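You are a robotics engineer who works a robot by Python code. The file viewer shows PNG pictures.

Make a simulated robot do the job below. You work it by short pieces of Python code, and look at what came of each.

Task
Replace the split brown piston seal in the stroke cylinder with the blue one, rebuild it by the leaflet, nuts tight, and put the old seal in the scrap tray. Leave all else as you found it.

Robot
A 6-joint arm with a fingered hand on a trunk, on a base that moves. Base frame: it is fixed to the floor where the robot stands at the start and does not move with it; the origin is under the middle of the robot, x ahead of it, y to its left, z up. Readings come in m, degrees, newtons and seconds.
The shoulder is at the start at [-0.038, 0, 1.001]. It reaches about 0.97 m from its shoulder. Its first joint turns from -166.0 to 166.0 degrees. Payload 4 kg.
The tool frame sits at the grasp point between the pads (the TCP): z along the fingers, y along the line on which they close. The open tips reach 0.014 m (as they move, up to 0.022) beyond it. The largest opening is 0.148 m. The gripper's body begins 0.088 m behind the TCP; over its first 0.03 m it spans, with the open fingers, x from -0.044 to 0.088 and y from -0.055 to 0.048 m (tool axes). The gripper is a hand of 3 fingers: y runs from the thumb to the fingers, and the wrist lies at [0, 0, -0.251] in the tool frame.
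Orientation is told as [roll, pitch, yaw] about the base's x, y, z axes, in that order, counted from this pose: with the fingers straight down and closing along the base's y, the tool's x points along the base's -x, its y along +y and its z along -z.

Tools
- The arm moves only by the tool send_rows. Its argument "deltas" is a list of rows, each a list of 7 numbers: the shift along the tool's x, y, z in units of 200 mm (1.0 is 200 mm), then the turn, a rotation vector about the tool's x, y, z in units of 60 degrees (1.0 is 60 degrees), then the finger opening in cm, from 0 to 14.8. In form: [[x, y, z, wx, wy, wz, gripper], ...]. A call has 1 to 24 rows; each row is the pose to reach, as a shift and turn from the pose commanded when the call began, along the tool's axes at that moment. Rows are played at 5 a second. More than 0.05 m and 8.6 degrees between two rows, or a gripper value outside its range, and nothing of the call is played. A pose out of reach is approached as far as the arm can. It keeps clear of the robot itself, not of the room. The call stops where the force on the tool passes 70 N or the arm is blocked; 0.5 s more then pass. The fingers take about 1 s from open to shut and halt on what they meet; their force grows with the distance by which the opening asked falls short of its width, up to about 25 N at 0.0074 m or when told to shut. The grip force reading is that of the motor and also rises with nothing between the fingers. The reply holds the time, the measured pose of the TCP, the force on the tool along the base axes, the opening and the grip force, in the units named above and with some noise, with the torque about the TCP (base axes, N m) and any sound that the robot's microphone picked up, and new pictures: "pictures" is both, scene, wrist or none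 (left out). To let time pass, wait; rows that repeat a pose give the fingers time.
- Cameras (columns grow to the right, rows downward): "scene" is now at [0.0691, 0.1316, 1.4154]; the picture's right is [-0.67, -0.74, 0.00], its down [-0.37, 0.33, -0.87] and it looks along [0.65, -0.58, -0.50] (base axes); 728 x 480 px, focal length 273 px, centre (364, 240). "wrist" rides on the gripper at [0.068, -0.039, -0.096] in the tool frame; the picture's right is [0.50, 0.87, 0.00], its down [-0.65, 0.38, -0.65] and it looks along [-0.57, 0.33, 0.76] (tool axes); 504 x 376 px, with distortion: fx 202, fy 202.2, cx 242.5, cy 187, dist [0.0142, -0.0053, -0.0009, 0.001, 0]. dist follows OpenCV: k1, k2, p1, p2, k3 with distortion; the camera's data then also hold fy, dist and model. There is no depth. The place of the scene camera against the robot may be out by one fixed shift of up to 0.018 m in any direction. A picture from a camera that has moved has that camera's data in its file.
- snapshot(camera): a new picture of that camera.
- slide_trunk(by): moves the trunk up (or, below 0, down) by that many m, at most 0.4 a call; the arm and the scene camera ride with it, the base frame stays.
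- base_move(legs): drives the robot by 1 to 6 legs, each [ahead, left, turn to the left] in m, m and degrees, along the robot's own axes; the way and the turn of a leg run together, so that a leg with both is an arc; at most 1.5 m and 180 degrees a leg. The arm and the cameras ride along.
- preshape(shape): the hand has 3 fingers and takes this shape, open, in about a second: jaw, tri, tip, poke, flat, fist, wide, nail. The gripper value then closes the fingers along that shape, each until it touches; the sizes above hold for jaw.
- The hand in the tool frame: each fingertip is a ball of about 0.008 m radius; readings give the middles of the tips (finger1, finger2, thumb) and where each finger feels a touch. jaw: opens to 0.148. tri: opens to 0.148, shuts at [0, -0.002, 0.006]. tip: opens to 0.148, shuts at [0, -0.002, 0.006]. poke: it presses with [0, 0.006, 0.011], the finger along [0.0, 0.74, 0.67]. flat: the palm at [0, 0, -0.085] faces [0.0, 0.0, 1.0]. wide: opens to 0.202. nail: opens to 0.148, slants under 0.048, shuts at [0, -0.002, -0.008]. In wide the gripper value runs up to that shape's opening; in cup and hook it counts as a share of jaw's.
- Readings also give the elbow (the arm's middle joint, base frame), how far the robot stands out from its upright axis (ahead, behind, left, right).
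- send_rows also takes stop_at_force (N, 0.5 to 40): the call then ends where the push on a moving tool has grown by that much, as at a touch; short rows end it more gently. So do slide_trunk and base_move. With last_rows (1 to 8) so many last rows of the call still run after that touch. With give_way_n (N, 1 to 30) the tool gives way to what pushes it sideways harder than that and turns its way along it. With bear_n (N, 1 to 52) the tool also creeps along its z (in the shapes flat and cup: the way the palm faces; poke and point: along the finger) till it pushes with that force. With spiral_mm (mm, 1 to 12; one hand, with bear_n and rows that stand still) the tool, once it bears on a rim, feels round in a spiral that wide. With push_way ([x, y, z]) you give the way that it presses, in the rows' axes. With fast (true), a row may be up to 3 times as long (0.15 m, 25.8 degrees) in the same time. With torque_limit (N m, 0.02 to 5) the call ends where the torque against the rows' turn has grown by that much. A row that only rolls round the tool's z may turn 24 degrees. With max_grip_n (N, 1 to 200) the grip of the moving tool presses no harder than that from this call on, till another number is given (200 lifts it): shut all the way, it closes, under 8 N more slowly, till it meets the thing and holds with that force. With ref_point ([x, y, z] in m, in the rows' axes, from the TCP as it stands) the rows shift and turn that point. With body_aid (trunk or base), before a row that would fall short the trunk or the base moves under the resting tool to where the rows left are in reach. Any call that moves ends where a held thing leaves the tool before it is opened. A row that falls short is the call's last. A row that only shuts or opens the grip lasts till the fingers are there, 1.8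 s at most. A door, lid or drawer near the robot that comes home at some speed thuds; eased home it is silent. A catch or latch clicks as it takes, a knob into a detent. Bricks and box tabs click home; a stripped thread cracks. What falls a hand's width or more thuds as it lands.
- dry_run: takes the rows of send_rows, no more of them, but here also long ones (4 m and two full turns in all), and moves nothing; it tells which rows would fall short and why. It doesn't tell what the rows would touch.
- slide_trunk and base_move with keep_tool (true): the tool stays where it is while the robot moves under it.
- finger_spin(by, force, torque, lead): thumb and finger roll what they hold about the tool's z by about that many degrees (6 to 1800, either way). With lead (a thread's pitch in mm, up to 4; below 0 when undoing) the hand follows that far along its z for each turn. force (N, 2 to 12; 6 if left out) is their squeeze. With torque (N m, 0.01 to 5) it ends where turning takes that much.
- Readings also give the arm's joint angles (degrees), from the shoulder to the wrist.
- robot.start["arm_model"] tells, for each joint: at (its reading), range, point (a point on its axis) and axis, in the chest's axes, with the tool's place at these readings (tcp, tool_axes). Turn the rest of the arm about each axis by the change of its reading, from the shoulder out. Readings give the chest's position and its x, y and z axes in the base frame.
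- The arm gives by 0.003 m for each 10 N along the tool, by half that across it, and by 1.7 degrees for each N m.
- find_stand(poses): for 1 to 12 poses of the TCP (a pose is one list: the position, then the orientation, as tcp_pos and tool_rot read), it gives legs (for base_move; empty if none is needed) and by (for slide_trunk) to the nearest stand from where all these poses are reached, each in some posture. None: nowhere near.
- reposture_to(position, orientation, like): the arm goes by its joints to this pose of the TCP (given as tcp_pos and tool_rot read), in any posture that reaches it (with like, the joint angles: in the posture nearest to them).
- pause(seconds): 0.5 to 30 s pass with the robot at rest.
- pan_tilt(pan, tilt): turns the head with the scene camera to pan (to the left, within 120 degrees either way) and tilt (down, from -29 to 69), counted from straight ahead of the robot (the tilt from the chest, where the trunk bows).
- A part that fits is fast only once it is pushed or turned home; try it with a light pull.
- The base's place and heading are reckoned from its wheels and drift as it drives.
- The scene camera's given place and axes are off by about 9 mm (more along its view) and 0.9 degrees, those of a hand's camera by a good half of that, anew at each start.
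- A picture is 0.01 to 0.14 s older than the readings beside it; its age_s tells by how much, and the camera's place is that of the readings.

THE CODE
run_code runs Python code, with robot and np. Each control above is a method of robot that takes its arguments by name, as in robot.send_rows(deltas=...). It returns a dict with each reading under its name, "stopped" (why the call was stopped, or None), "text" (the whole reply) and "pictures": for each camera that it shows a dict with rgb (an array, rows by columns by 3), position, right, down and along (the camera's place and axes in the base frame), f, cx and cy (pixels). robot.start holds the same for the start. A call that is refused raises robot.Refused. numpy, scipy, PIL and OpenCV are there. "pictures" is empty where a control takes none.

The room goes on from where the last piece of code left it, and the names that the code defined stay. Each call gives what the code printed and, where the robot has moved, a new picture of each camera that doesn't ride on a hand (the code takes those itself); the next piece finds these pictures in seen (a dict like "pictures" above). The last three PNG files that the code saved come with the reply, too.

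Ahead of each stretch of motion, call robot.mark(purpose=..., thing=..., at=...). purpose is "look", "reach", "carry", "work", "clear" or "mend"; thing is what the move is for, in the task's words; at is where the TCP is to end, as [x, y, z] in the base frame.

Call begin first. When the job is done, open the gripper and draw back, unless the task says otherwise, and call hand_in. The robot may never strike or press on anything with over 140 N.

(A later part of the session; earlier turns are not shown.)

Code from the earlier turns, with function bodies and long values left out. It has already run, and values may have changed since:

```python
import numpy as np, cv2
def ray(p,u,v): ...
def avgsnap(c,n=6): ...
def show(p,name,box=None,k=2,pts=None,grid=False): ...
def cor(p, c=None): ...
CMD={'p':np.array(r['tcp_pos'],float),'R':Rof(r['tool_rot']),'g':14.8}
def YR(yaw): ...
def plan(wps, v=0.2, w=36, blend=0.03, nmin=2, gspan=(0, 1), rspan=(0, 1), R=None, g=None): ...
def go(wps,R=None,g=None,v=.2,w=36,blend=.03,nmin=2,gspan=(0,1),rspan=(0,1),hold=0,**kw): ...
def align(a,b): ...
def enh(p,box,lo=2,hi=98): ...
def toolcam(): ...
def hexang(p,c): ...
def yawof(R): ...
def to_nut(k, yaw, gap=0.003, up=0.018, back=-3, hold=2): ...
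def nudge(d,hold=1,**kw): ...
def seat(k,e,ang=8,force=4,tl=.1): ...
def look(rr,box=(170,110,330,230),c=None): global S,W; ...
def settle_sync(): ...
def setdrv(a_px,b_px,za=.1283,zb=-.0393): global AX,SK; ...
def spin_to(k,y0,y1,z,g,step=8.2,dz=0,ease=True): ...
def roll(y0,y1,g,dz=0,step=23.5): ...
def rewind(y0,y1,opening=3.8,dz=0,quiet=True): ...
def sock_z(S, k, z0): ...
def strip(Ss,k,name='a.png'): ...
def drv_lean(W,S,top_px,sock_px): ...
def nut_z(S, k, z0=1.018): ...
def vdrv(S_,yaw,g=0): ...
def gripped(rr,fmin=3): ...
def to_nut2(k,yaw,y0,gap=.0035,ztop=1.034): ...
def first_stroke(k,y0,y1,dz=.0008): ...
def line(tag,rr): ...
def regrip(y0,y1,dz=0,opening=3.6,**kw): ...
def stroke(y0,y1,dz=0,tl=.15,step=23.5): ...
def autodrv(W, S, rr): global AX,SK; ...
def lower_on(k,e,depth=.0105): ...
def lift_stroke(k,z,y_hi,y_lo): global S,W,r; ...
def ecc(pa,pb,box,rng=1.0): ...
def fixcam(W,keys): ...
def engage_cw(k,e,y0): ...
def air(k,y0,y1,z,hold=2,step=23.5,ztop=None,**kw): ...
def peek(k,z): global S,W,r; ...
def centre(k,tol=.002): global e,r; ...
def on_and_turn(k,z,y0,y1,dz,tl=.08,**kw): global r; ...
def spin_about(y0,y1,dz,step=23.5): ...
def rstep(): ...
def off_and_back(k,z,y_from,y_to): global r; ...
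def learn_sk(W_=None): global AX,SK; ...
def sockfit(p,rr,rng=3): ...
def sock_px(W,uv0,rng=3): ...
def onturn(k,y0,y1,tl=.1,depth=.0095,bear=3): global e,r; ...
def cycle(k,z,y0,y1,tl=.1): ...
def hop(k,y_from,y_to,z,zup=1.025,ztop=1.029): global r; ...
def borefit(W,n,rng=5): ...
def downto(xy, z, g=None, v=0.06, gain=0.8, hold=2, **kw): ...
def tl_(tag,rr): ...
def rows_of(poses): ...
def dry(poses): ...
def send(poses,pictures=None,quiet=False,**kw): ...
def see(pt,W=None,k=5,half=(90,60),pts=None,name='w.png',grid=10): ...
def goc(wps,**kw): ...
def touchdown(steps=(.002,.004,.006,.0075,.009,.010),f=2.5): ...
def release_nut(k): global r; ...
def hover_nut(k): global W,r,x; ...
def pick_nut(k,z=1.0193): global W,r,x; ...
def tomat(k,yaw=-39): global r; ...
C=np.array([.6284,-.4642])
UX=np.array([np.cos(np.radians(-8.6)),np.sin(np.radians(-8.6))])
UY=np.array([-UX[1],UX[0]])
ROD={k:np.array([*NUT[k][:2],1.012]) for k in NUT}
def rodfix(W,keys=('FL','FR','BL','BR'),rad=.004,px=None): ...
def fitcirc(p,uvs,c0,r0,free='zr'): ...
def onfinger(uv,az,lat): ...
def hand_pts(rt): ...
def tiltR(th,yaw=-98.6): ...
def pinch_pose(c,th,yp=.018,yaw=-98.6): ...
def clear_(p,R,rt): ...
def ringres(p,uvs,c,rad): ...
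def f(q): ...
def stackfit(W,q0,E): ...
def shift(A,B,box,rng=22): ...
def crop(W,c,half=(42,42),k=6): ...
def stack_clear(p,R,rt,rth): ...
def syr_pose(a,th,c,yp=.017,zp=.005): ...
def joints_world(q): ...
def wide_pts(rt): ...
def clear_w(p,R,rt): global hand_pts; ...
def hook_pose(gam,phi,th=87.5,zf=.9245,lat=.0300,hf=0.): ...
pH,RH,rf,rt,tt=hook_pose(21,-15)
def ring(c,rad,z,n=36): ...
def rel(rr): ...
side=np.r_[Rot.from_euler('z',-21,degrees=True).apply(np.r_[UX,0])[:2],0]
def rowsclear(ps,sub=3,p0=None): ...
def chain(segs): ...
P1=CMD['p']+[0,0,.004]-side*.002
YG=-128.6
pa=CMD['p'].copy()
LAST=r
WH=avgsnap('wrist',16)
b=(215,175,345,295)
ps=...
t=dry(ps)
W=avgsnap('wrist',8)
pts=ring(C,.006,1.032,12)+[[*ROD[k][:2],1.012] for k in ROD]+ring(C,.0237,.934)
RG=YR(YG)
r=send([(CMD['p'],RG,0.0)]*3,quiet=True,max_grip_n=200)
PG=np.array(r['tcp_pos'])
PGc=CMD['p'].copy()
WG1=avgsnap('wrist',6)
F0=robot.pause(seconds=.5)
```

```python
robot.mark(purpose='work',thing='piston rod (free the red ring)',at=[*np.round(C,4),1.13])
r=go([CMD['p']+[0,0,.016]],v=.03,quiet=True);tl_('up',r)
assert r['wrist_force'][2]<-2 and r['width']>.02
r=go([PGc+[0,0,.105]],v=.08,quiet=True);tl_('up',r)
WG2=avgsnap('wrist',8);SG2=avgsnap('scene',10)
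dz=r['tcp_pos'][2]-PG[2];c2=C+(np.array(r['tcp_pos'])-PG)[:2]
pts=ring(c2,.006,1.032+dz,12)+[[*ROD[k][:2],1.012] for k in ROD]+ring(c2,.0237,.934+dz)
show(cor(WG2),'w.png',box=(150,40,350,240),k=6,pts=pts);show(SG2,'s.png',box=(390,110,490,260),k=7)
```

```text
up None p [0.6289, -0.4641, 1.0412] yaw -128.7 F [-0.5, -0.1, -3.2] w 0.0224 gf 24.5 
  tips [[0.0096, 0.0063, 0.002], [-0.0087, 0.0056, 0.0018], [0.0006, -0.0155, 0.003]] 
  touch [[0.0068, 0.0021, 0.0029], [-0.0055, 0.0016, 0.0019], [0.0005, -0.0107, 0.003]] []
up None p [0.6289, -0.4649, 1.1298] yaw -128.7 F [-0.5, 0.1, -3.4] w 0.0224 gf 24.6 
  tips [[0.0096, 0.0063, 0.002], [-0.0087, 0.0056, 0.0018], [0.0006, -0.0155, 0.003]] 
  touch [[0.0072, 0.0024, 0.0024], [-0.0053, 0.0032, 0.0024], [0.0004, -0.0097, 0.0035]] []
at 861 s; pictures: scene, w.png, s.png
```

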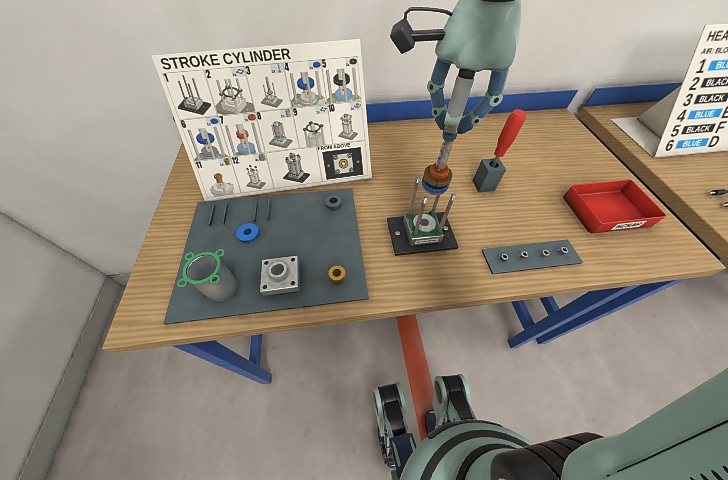

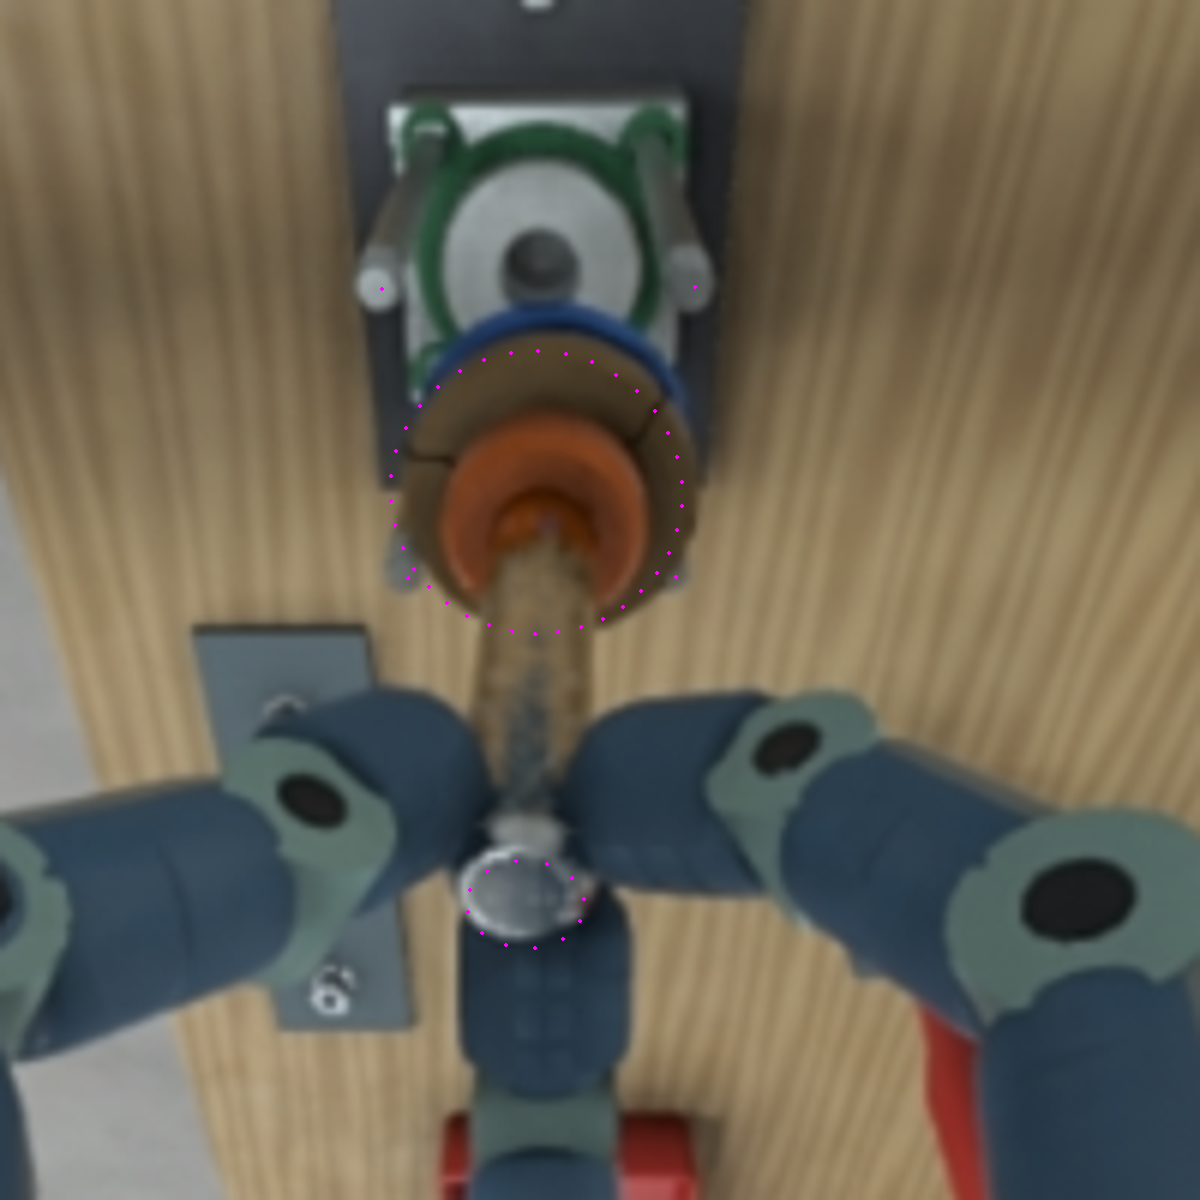

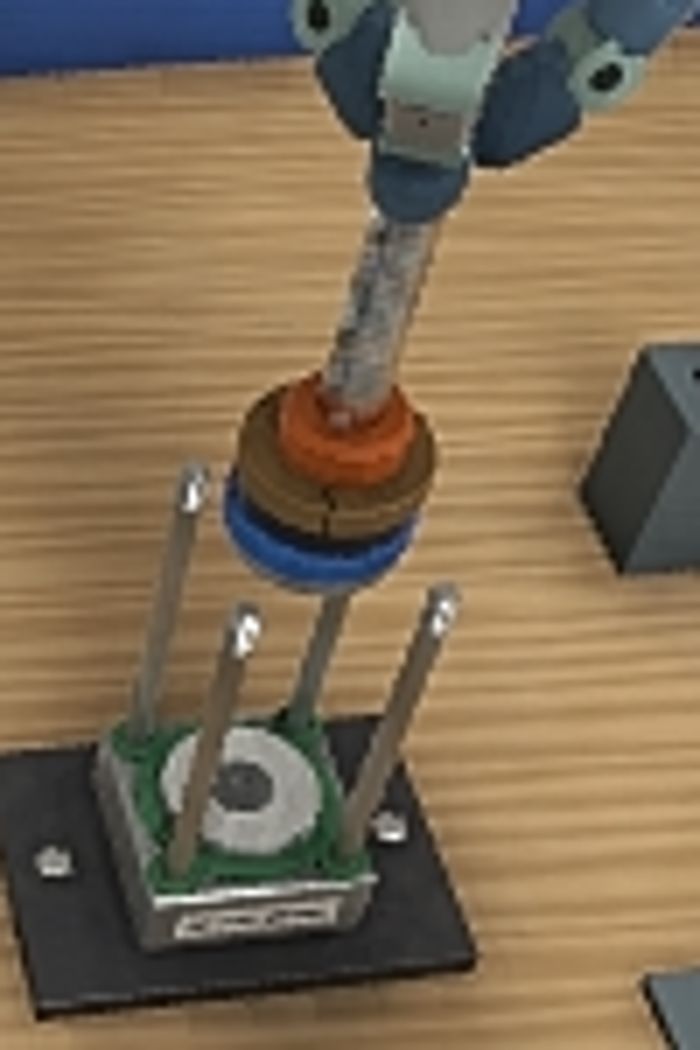

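```python
U3=lambda a,b,c=0:np.r_[UX*a+UY*b,c]
r=go([CMD['p']+U3(-.0022,.0185,-.001)],v=.03,quiet=True);tl_('side',r)
def look(tag=None):
    W=avgsnap('wrist',8);S=avgsnap('scene',10);t=np.array(LAST['tcp_pos']);dz=t[2]-PG[2];c2=C+(t-PG)[:2]
    pts=[[*ROD[k][:2],1.012] for k in ROD]+ring(c2,.0237,.9125+dz)+ring(c2,.0163,.9436+dz,24)
    show(cor(W),'w.png',box=(190,65,295,165),k=11,pts=pts,grid=10);show(S,'s.png',box=(400,145,470,215),k=12);print('offset UX,UY',np.round([(c2-C)@UX,(c2-C)@UY],4),'seal underside',round(.912+dz,4));return W,S
WG3,SG3=look()
```

```text
side None p [0.6296, -0.447, 1.13] yaw -128.7 F [0.5, -0.2, -3.4] w 0.0225 gf 25.2 
  tips [[0.0096, 0.0063, 0.002], [-0.0108, 0.0069, 0.0019], [0.0006, -0.0155, 0.003]] 
  touch [[0.0064, 0.0024, 0.0026], [-0.0063, 0.002, 0.0016], [-0.0004, -0.0104, 0.0031]] []
offset UX,UY [-0.0024  0.0183] seal underside 1.0165
at 863 s; pictures: scene, w.png, s.png
```

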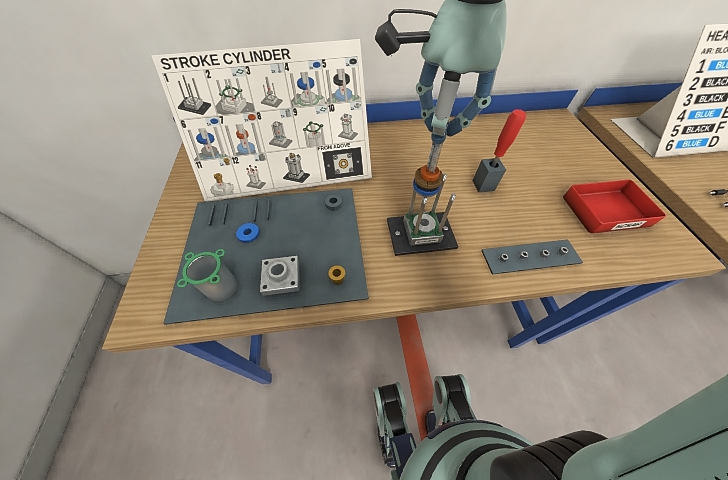

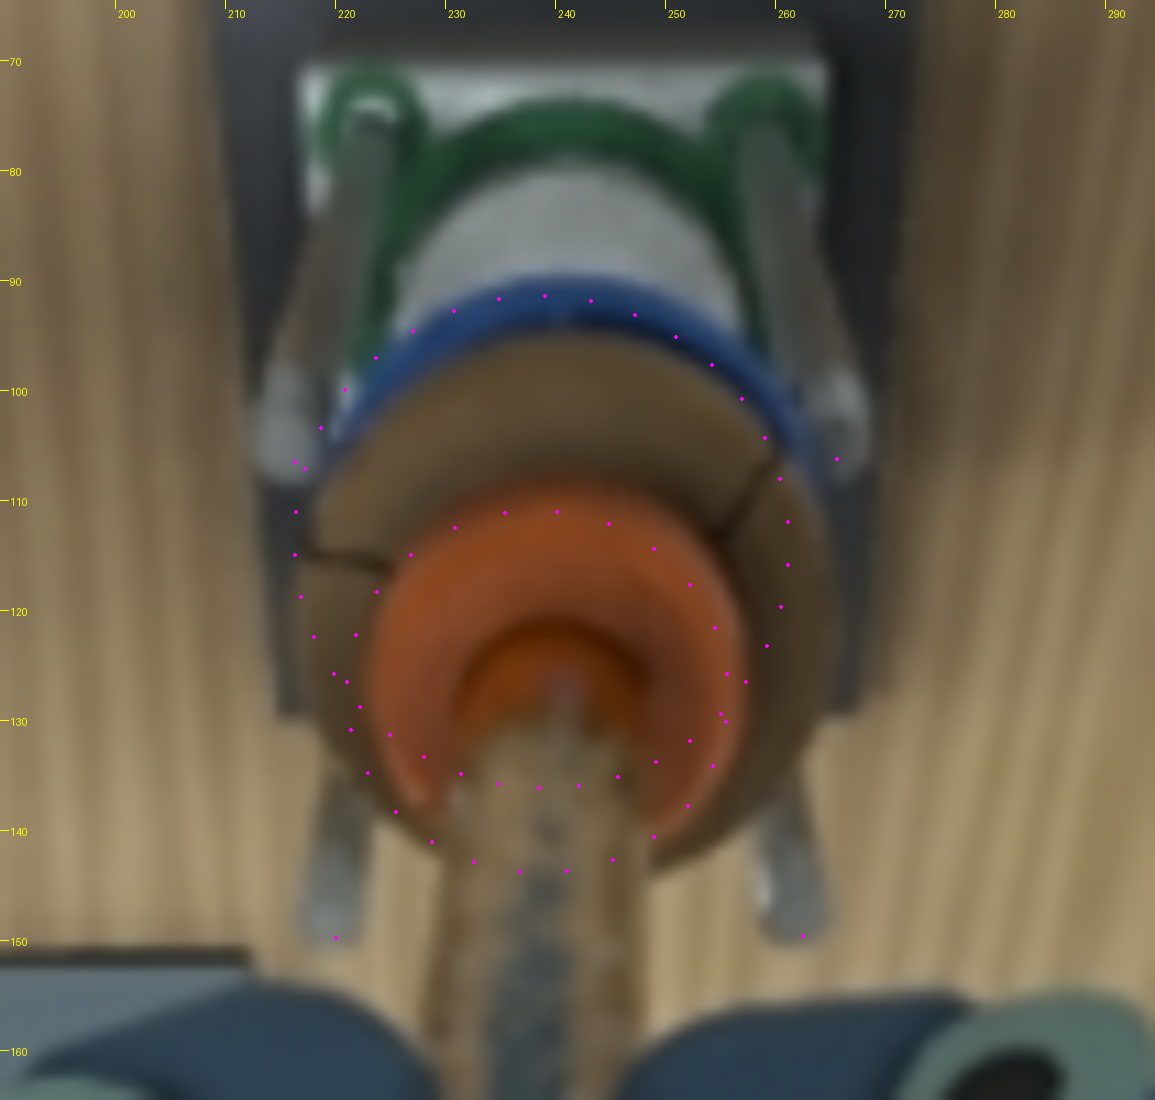

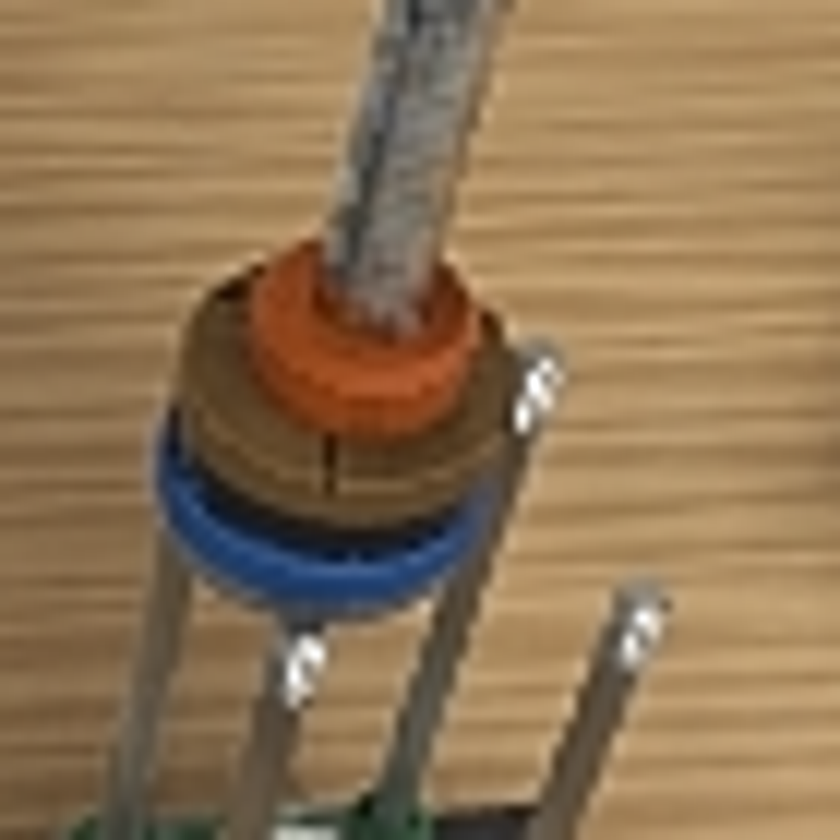

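```python
pa=CMD['p'].copy()
rows=[(pa+U3(0,.0012,-.001),RG,0),(pa+U3(0,.0026,-.002),RG,0)]+[(pa+U3(0,.0026,-.002-.0012*i),RG,0) for i in range(1,9)]
r=send(rows,quiet=True,stop_at_force=5);tl_('down',r);print(CMD['p']-pa)
WG4,SG4=look()
```

```text
down stopped in row 5: the force on the tool changed by as much as was asked; the commanded pose now lies on the row's line, as far along as the tool got p [0.6301, -0.4438, 1.1273] yaw -128.7 F [-0.3, -0.4, -1.4] w 0.0231 gf 24.8 
  tips [[0.0097, 0.0047, 0.0022], [-0.0093, 0.0059, 0.0015], [0.0006, -0.0155, 0.003]] 
  touch [[0.0066, 0.0023, 0.0026], [-0.0058, 0.002, 0.0027], [-0.0003, -0.0096, 0.0027]] []
[ 0.0004  0.0026 -0.0027]
offset UX,UY [-0.0023  0.0215] seal underside 1.0138
at 864 s; pictures: scene, w.png, s.png
```

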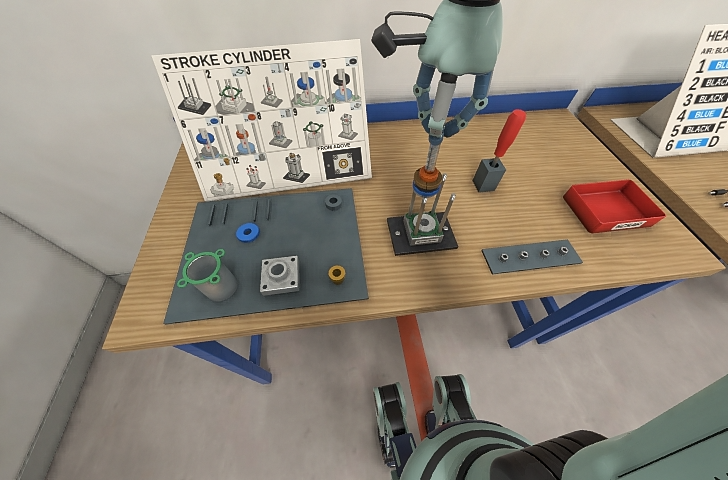

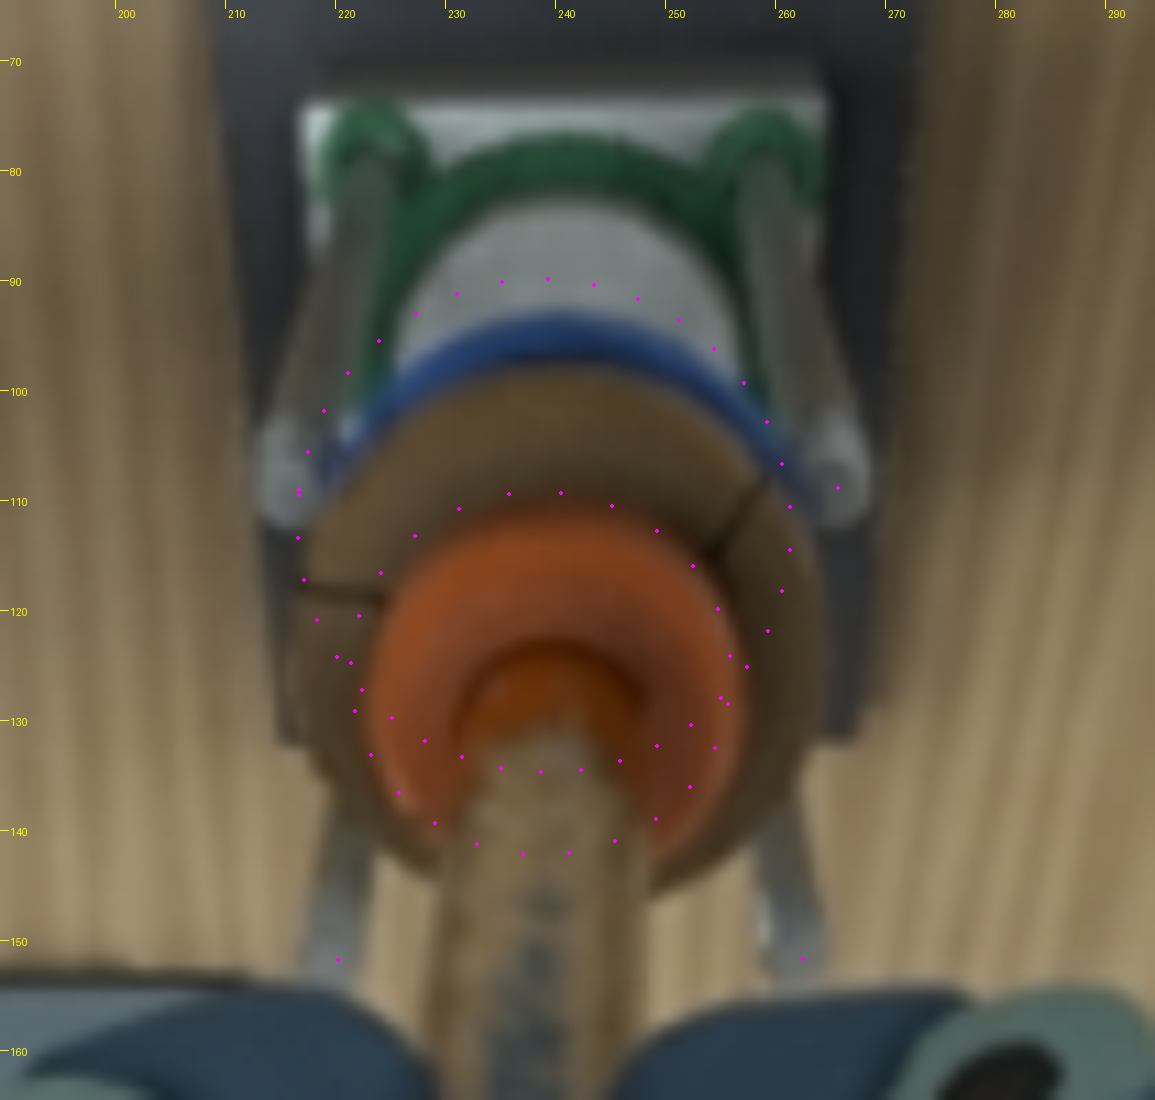

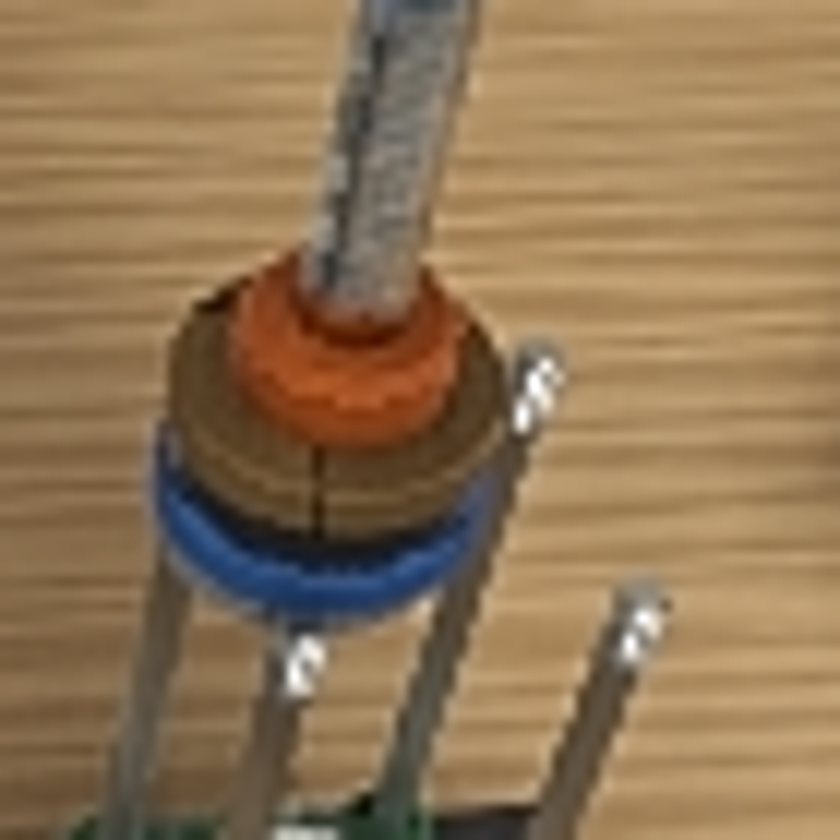

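```python
def pushstep(dz,n=3,**kw):
    p=CMD['p']+[0,0,-dz];rr=send([(p,CMD['R'],CMD['g'])]*n,quiet=True,**kw)
    f=rr.get('mean force',rr['wrist_force']);print('cmd',round(p[2],4),'z',rr['tcp_pos'][2],'F',f,'gf',rr['finger_force'],'tipz',[x[2] for x in rr['fingertips']],[l for l in rr['text'].split('\n') if 'sound' in l or 'heard' in l or 'click' in l],rr['stopped']);return rr,f[2]
fp=-1.4
for i in range(4):
    r,f=pushstep(.002)
    if f<fp-1 or f>9: break
    fp=f
WG5,SG5=look()
```

```text
cmd 1.1253 z 1.1271 F [0.02, -0.31, -0.66] gf 25.0 tipz [0.0022, 0.0015, 0.003] [] None
cmd 1.1233 z 1.1233 F [0.37, -0.58, -3.67] gf 25.2 tipz [0.0022, 0.0015, 0.0038] [] None
offset UX,UY [-0.0023  0.0215] seal underside 1.0098
at 865 s; pictures: scene, w.png, s.png
```

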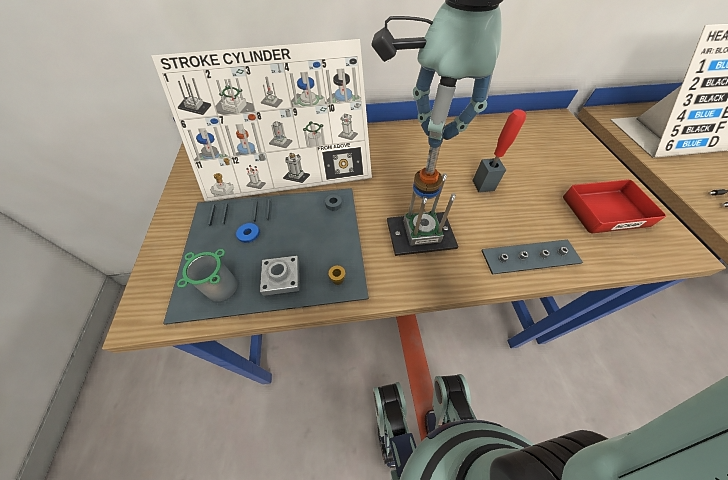

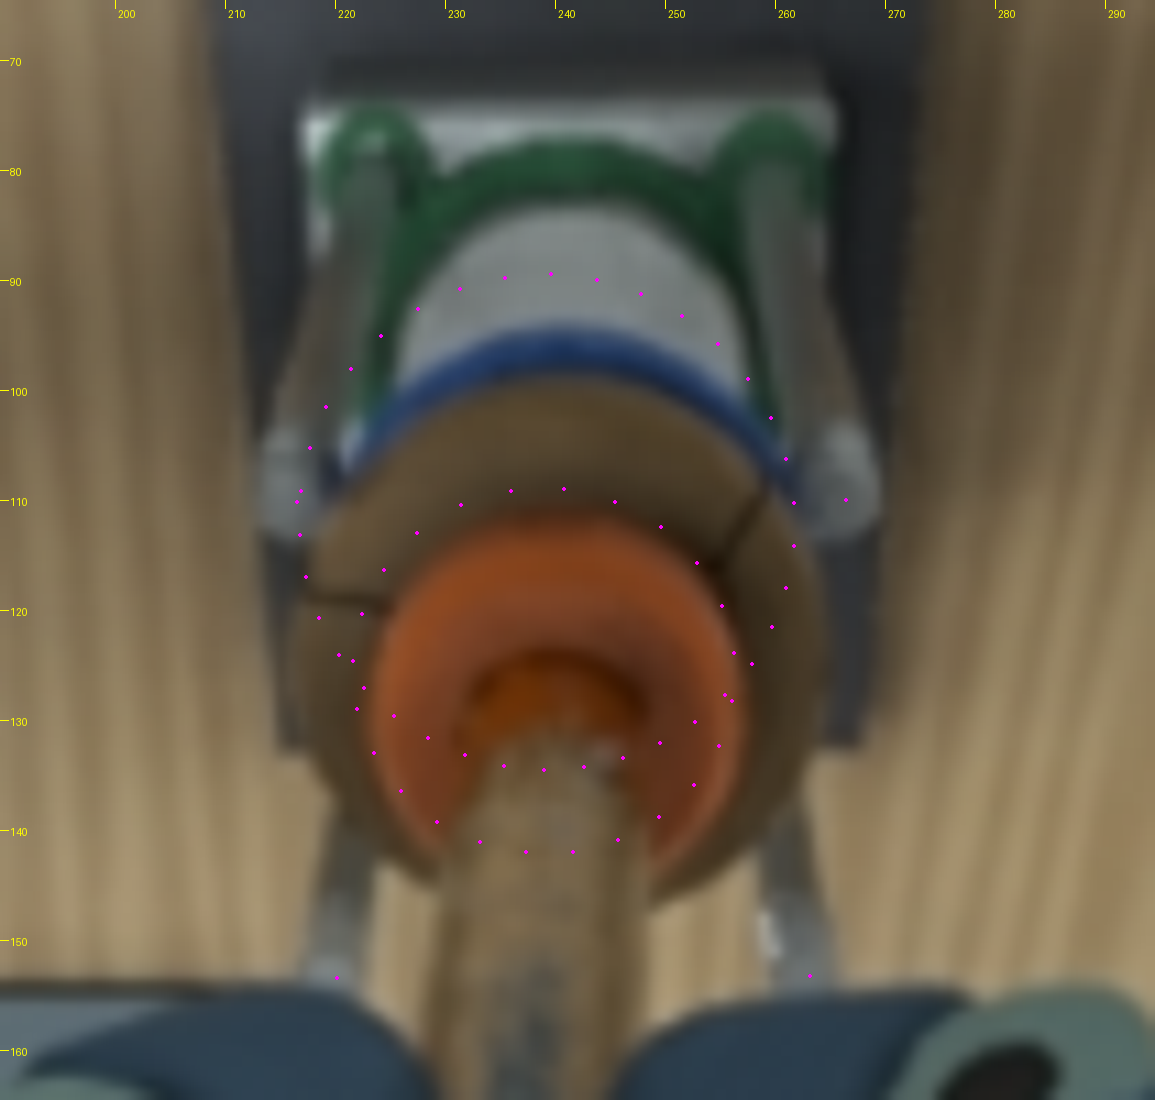

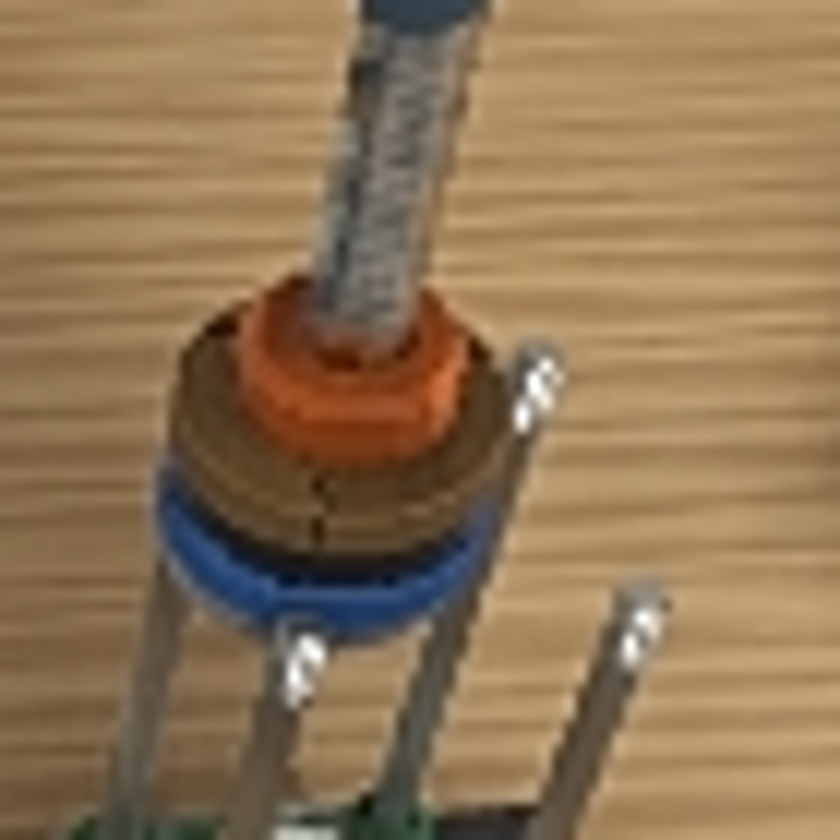

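```python
pa=CMD['p'].copy()
r=send([(pa+U3(0,0,.003),RG,0),(pa+U3(0,0.001,.0055),RG,0),(pa+U3(0,.003,.0062),RG,0),(pa+U3(0,.005,.0062),RG,0),(pa+U3(0,.006,.0062),RG,0),(pa+U3(0,.006,.0062),RG,0),(pa+U3(0,.006,.0062),RG,0)],quiet=True);tl_('in',r)
WG6,SG6=look()
```

```text
in None p [0.6296, -0.4374, 1.1302] yaw -128.7 F [0.18, -0.79, -3.28] w 0.0229 gf 24.5 
  tips [[0.0097, 0.0047, 0.0022], [-0.0097, 0.0047, 0.0029], [-0.0001, -0.0142, 0.0038]] 
  touch [[0.0065, 0.0016, 0.0019], [-0.0063, 0.0018, 0.0024], [-0.0002, -0.0099, 0.0027]] []
offset UX,UY [-0.0038  0.0277] seal underside 1.0167
at 867 s; pictures: scene, w.png, s.png
```

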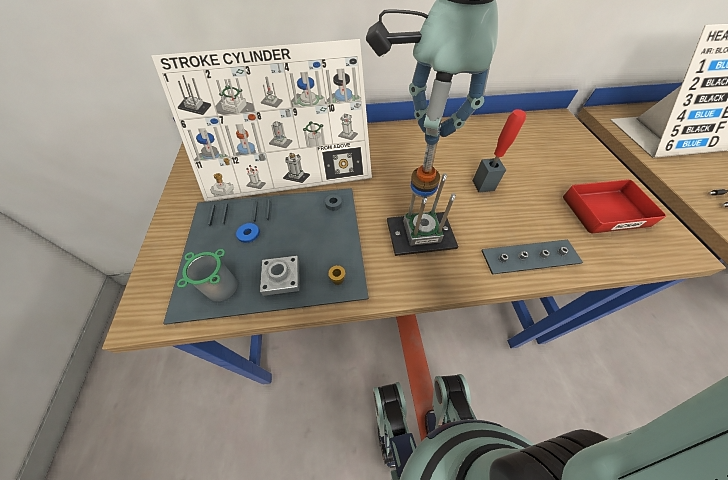

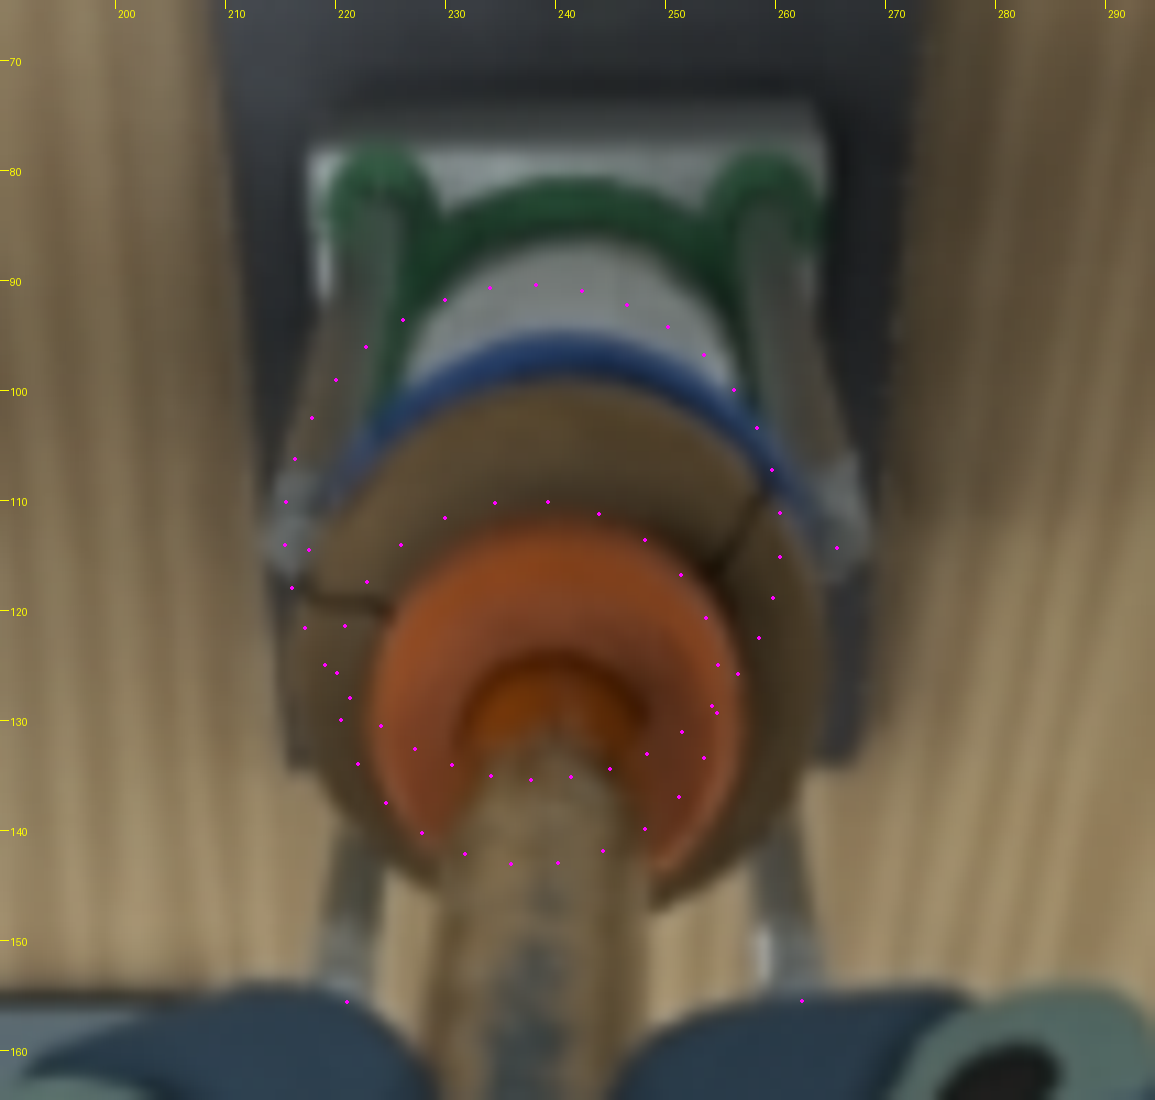

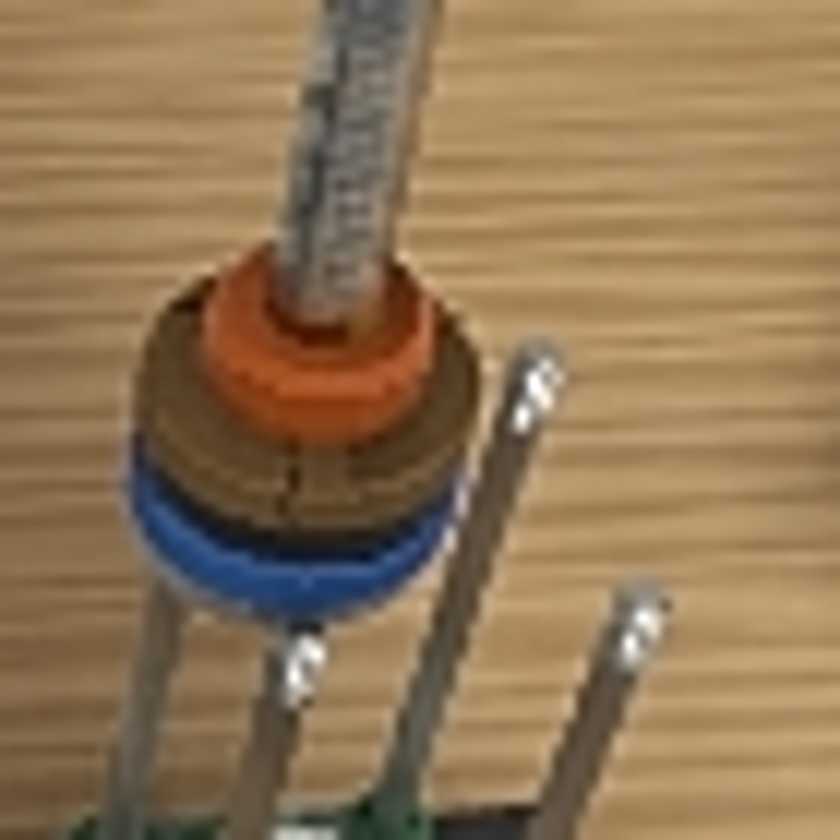

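```python
fp=-3.3
for i in range(7):
    r,f=pushstep(.0016)
    if f<fp-1.2 or f>6: break
    fp=f
WG7,SG7=look()
```

```text
cmd 1.1279 z 1.1289 F [0.07, -0.23, -1.68] gf 24.9 tipz [0.0022, 0.0029, 0.0025] [] None
cmd 1.1263 z 1.1293 F [0.7, -1.04, 0.49] gf 25.0 tipz [0.0022, 0.0029, 0.0025] [] None
cmd 1.1247 z 1.129 F [0.3, -0.17, 4.76] gf 24.7 tipz [0.0022, 0.0029, 0.0025] [] None
cmd 1.1231 z 1.1284 F [0.48, -0.57, 7.11] gf 25.1 tipz [0.0022, 0.0029, 0.0025] [] None
offset UX,UY [-0.0023  0.0274] seal underside 1.0149
at 870 s; pictures: scene, w.png, s.png
```

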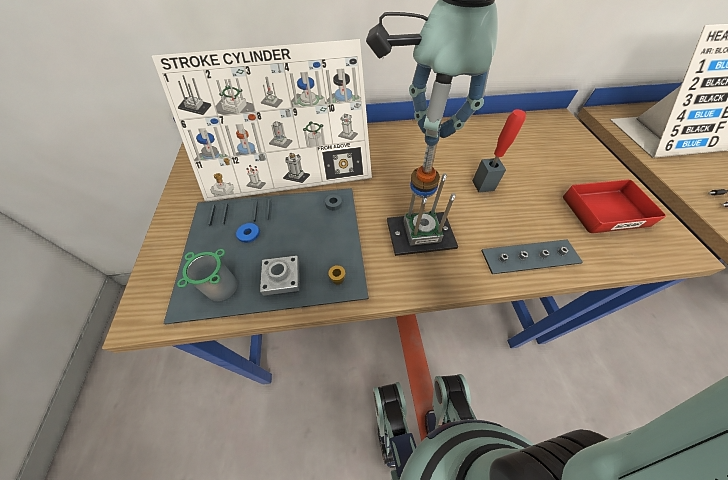

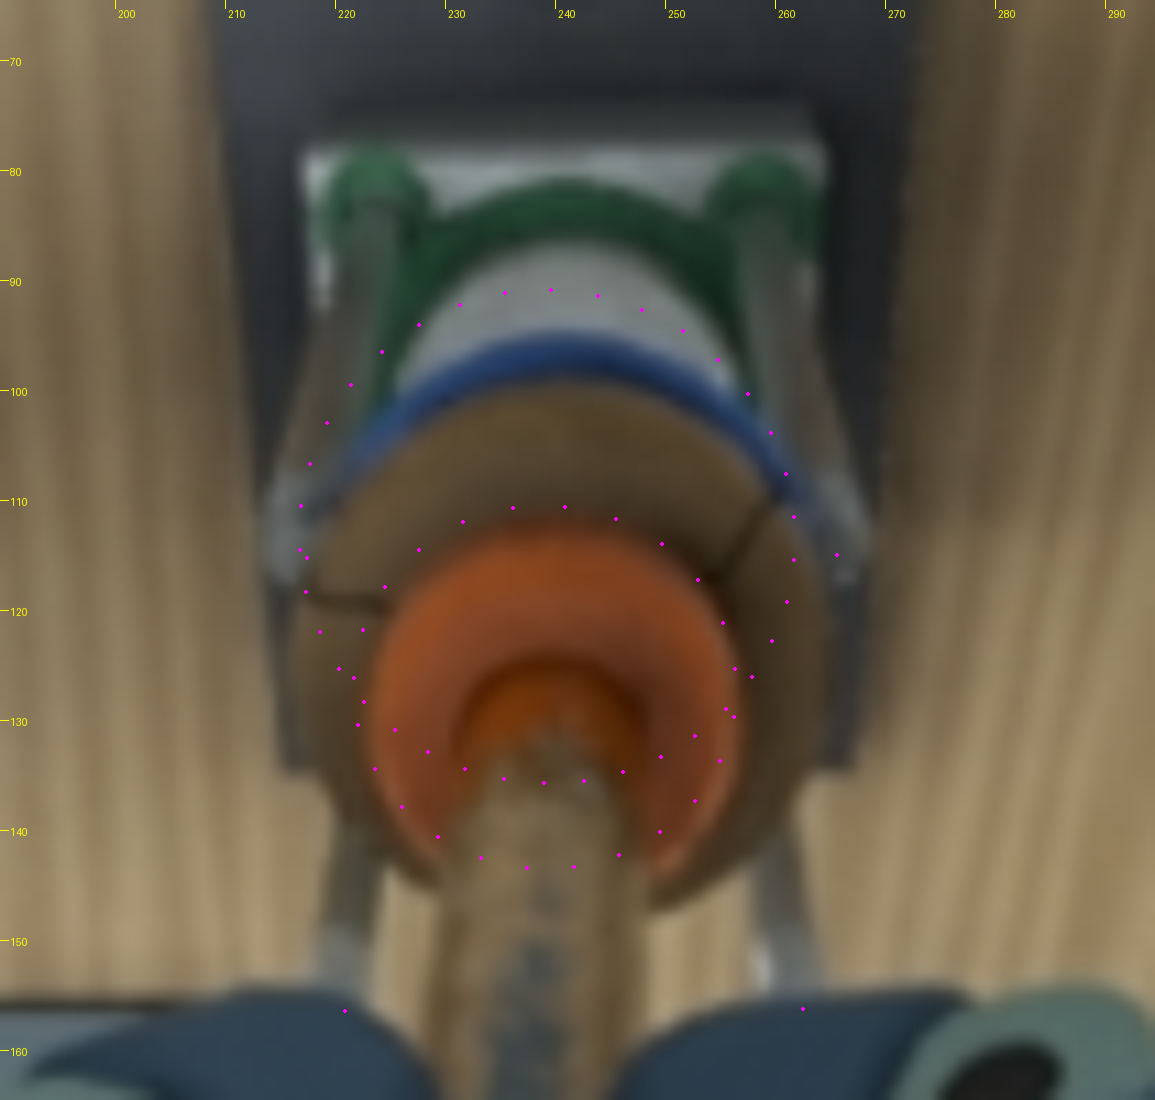

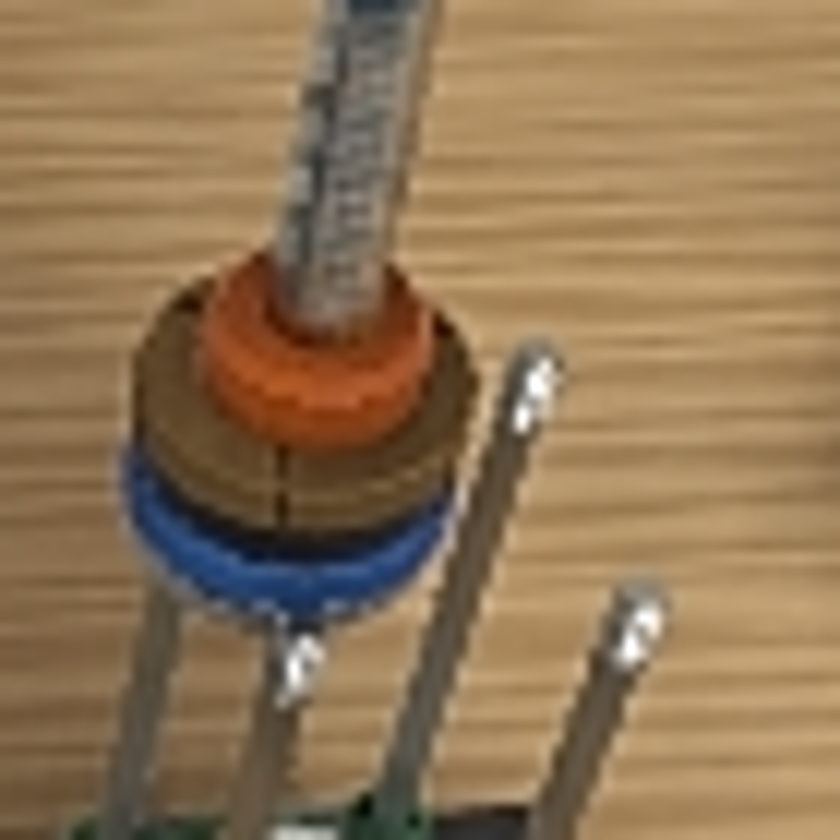

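```python
fp=7.1;z0=r['tcp_pos'][2]
for i in range(6):
    r,f=pushstep(.0015)
    if f<fp-1.2 or f>20 or r['tcp_pos'][2]<z0-.003: break
    fp=f
WG8,SG8=look()
```

```text
cmd 1.1216 z 1.1218 F [0.11, -0.56, -2.73] gf 25.0 tipz [0.0022, 0.0029, 0.0025] ['heard: pop'] None
offset UX,UY [-0.0043  0.0262] seal underside 1.0083
at 870 s; pictures: scene, w.png, s.png
```

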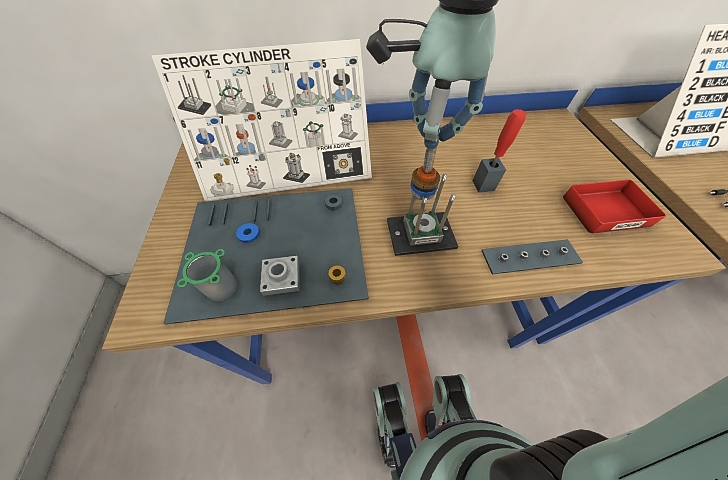

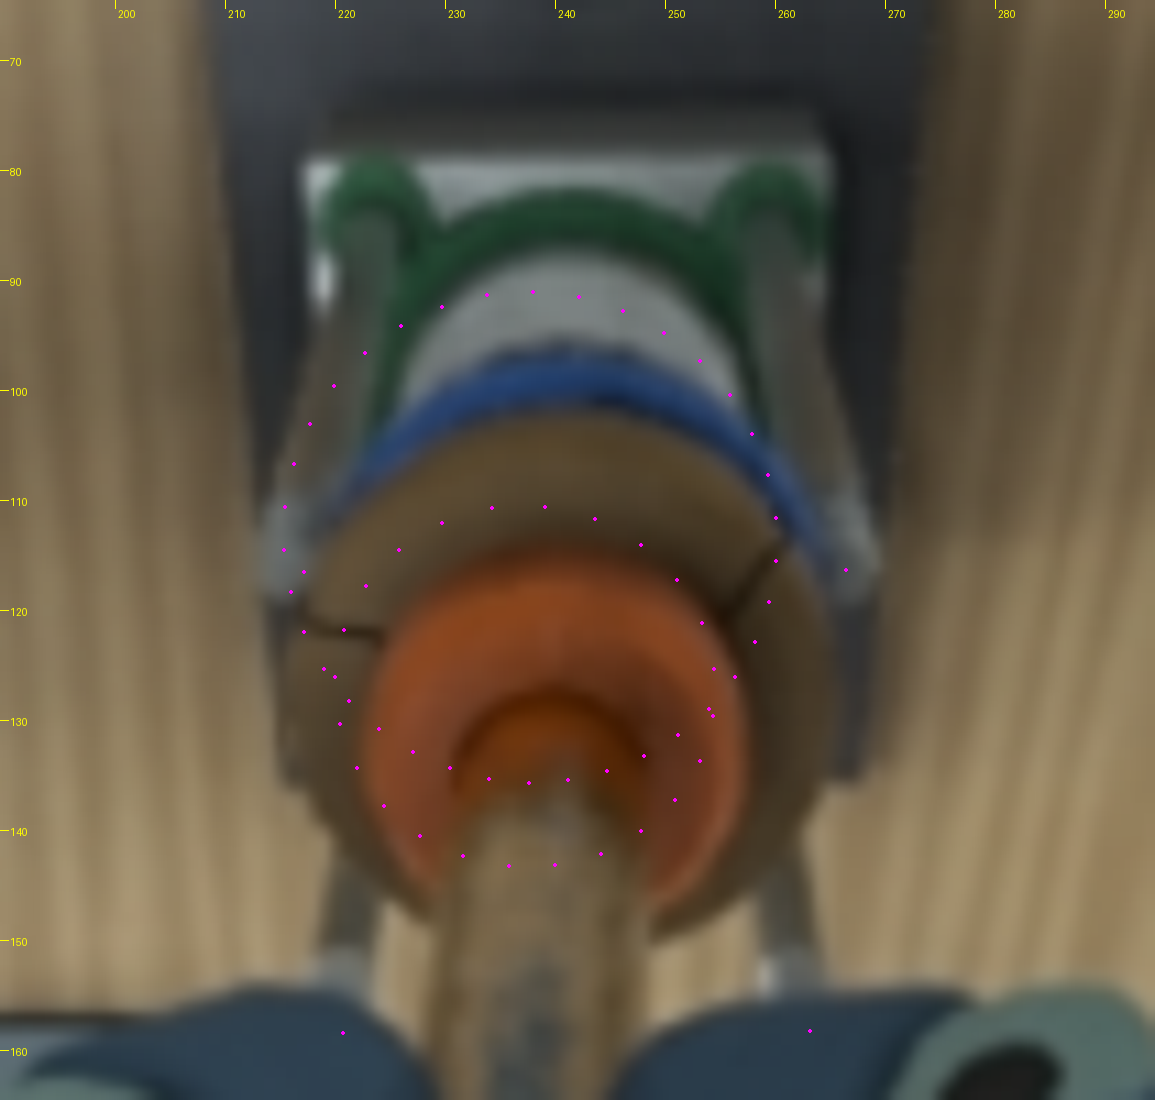

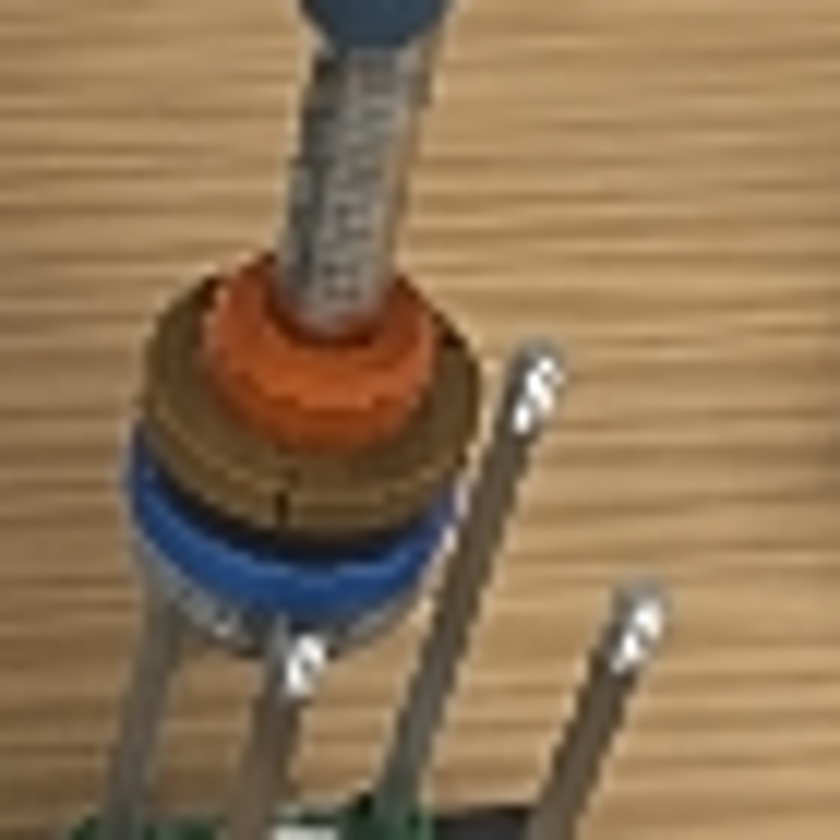

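```python
TC=toolcam()
# the rod's lean in the hand, from the ring's place in the pictures before the pop
def tool_on_z(u,v,z):
    o,d=ray(TC,u,v);return o+d*(z-o[2])/d[2]
zr=PG[2]-.9436
a=tool_on_z(238.7,107.3,zr+.006);b=tool_on_z(240.1,111.8,zr+.006);dl=(b-a);print('ring moved in tool',np.round(dl*1e3,1),'base UX,UY',np.round([(RG@dl)[:2]@UX*1e3,(RG@dl)[:2]@UY*1e3],1))
ax=np.array([dl[0],dl[1],zr-.0025]);ax/=np.linalg.norm(ax);print('lean',np.degrees(np.arccos(ax[2])))
RS_=align(RG@ax,np.array([0,0,-1.]))@RG
pa=CMD['p'].copy()
r=send([(pa+[0,0,.0015*i],RG,0) for i in (1,2,3,4,5,6,6)],quiet=True);tl_('up',r)
WG9,SG9=look()
```

```text
ring moved in tool [-2.9  3.1 -0. ] base UX,UY [ 1.2 -4.1]
lean 3.064908495964078
up None p [0.6318, -0.4386, 1.1309] yaw -128.7 F [0.9, -0.6, -4.6] w 0.0227 gf 24.6 
  tips [[0.0094, 0.0061, 0.0018], [-0.0097, 0.0047, 0.0029], [-0.0009, -0.0152, 0.0025]] 
  touch [[0.0069, 0.0028, 0.0018], [-0.0061, 0.0016, 0.003], [-0.0005, -0.0095, 0.0031]] []
offset UX,UY [-0.0014  0.0269] seal underside 1.0174
at 872 s; pictures: scene, w.png, s.png
```

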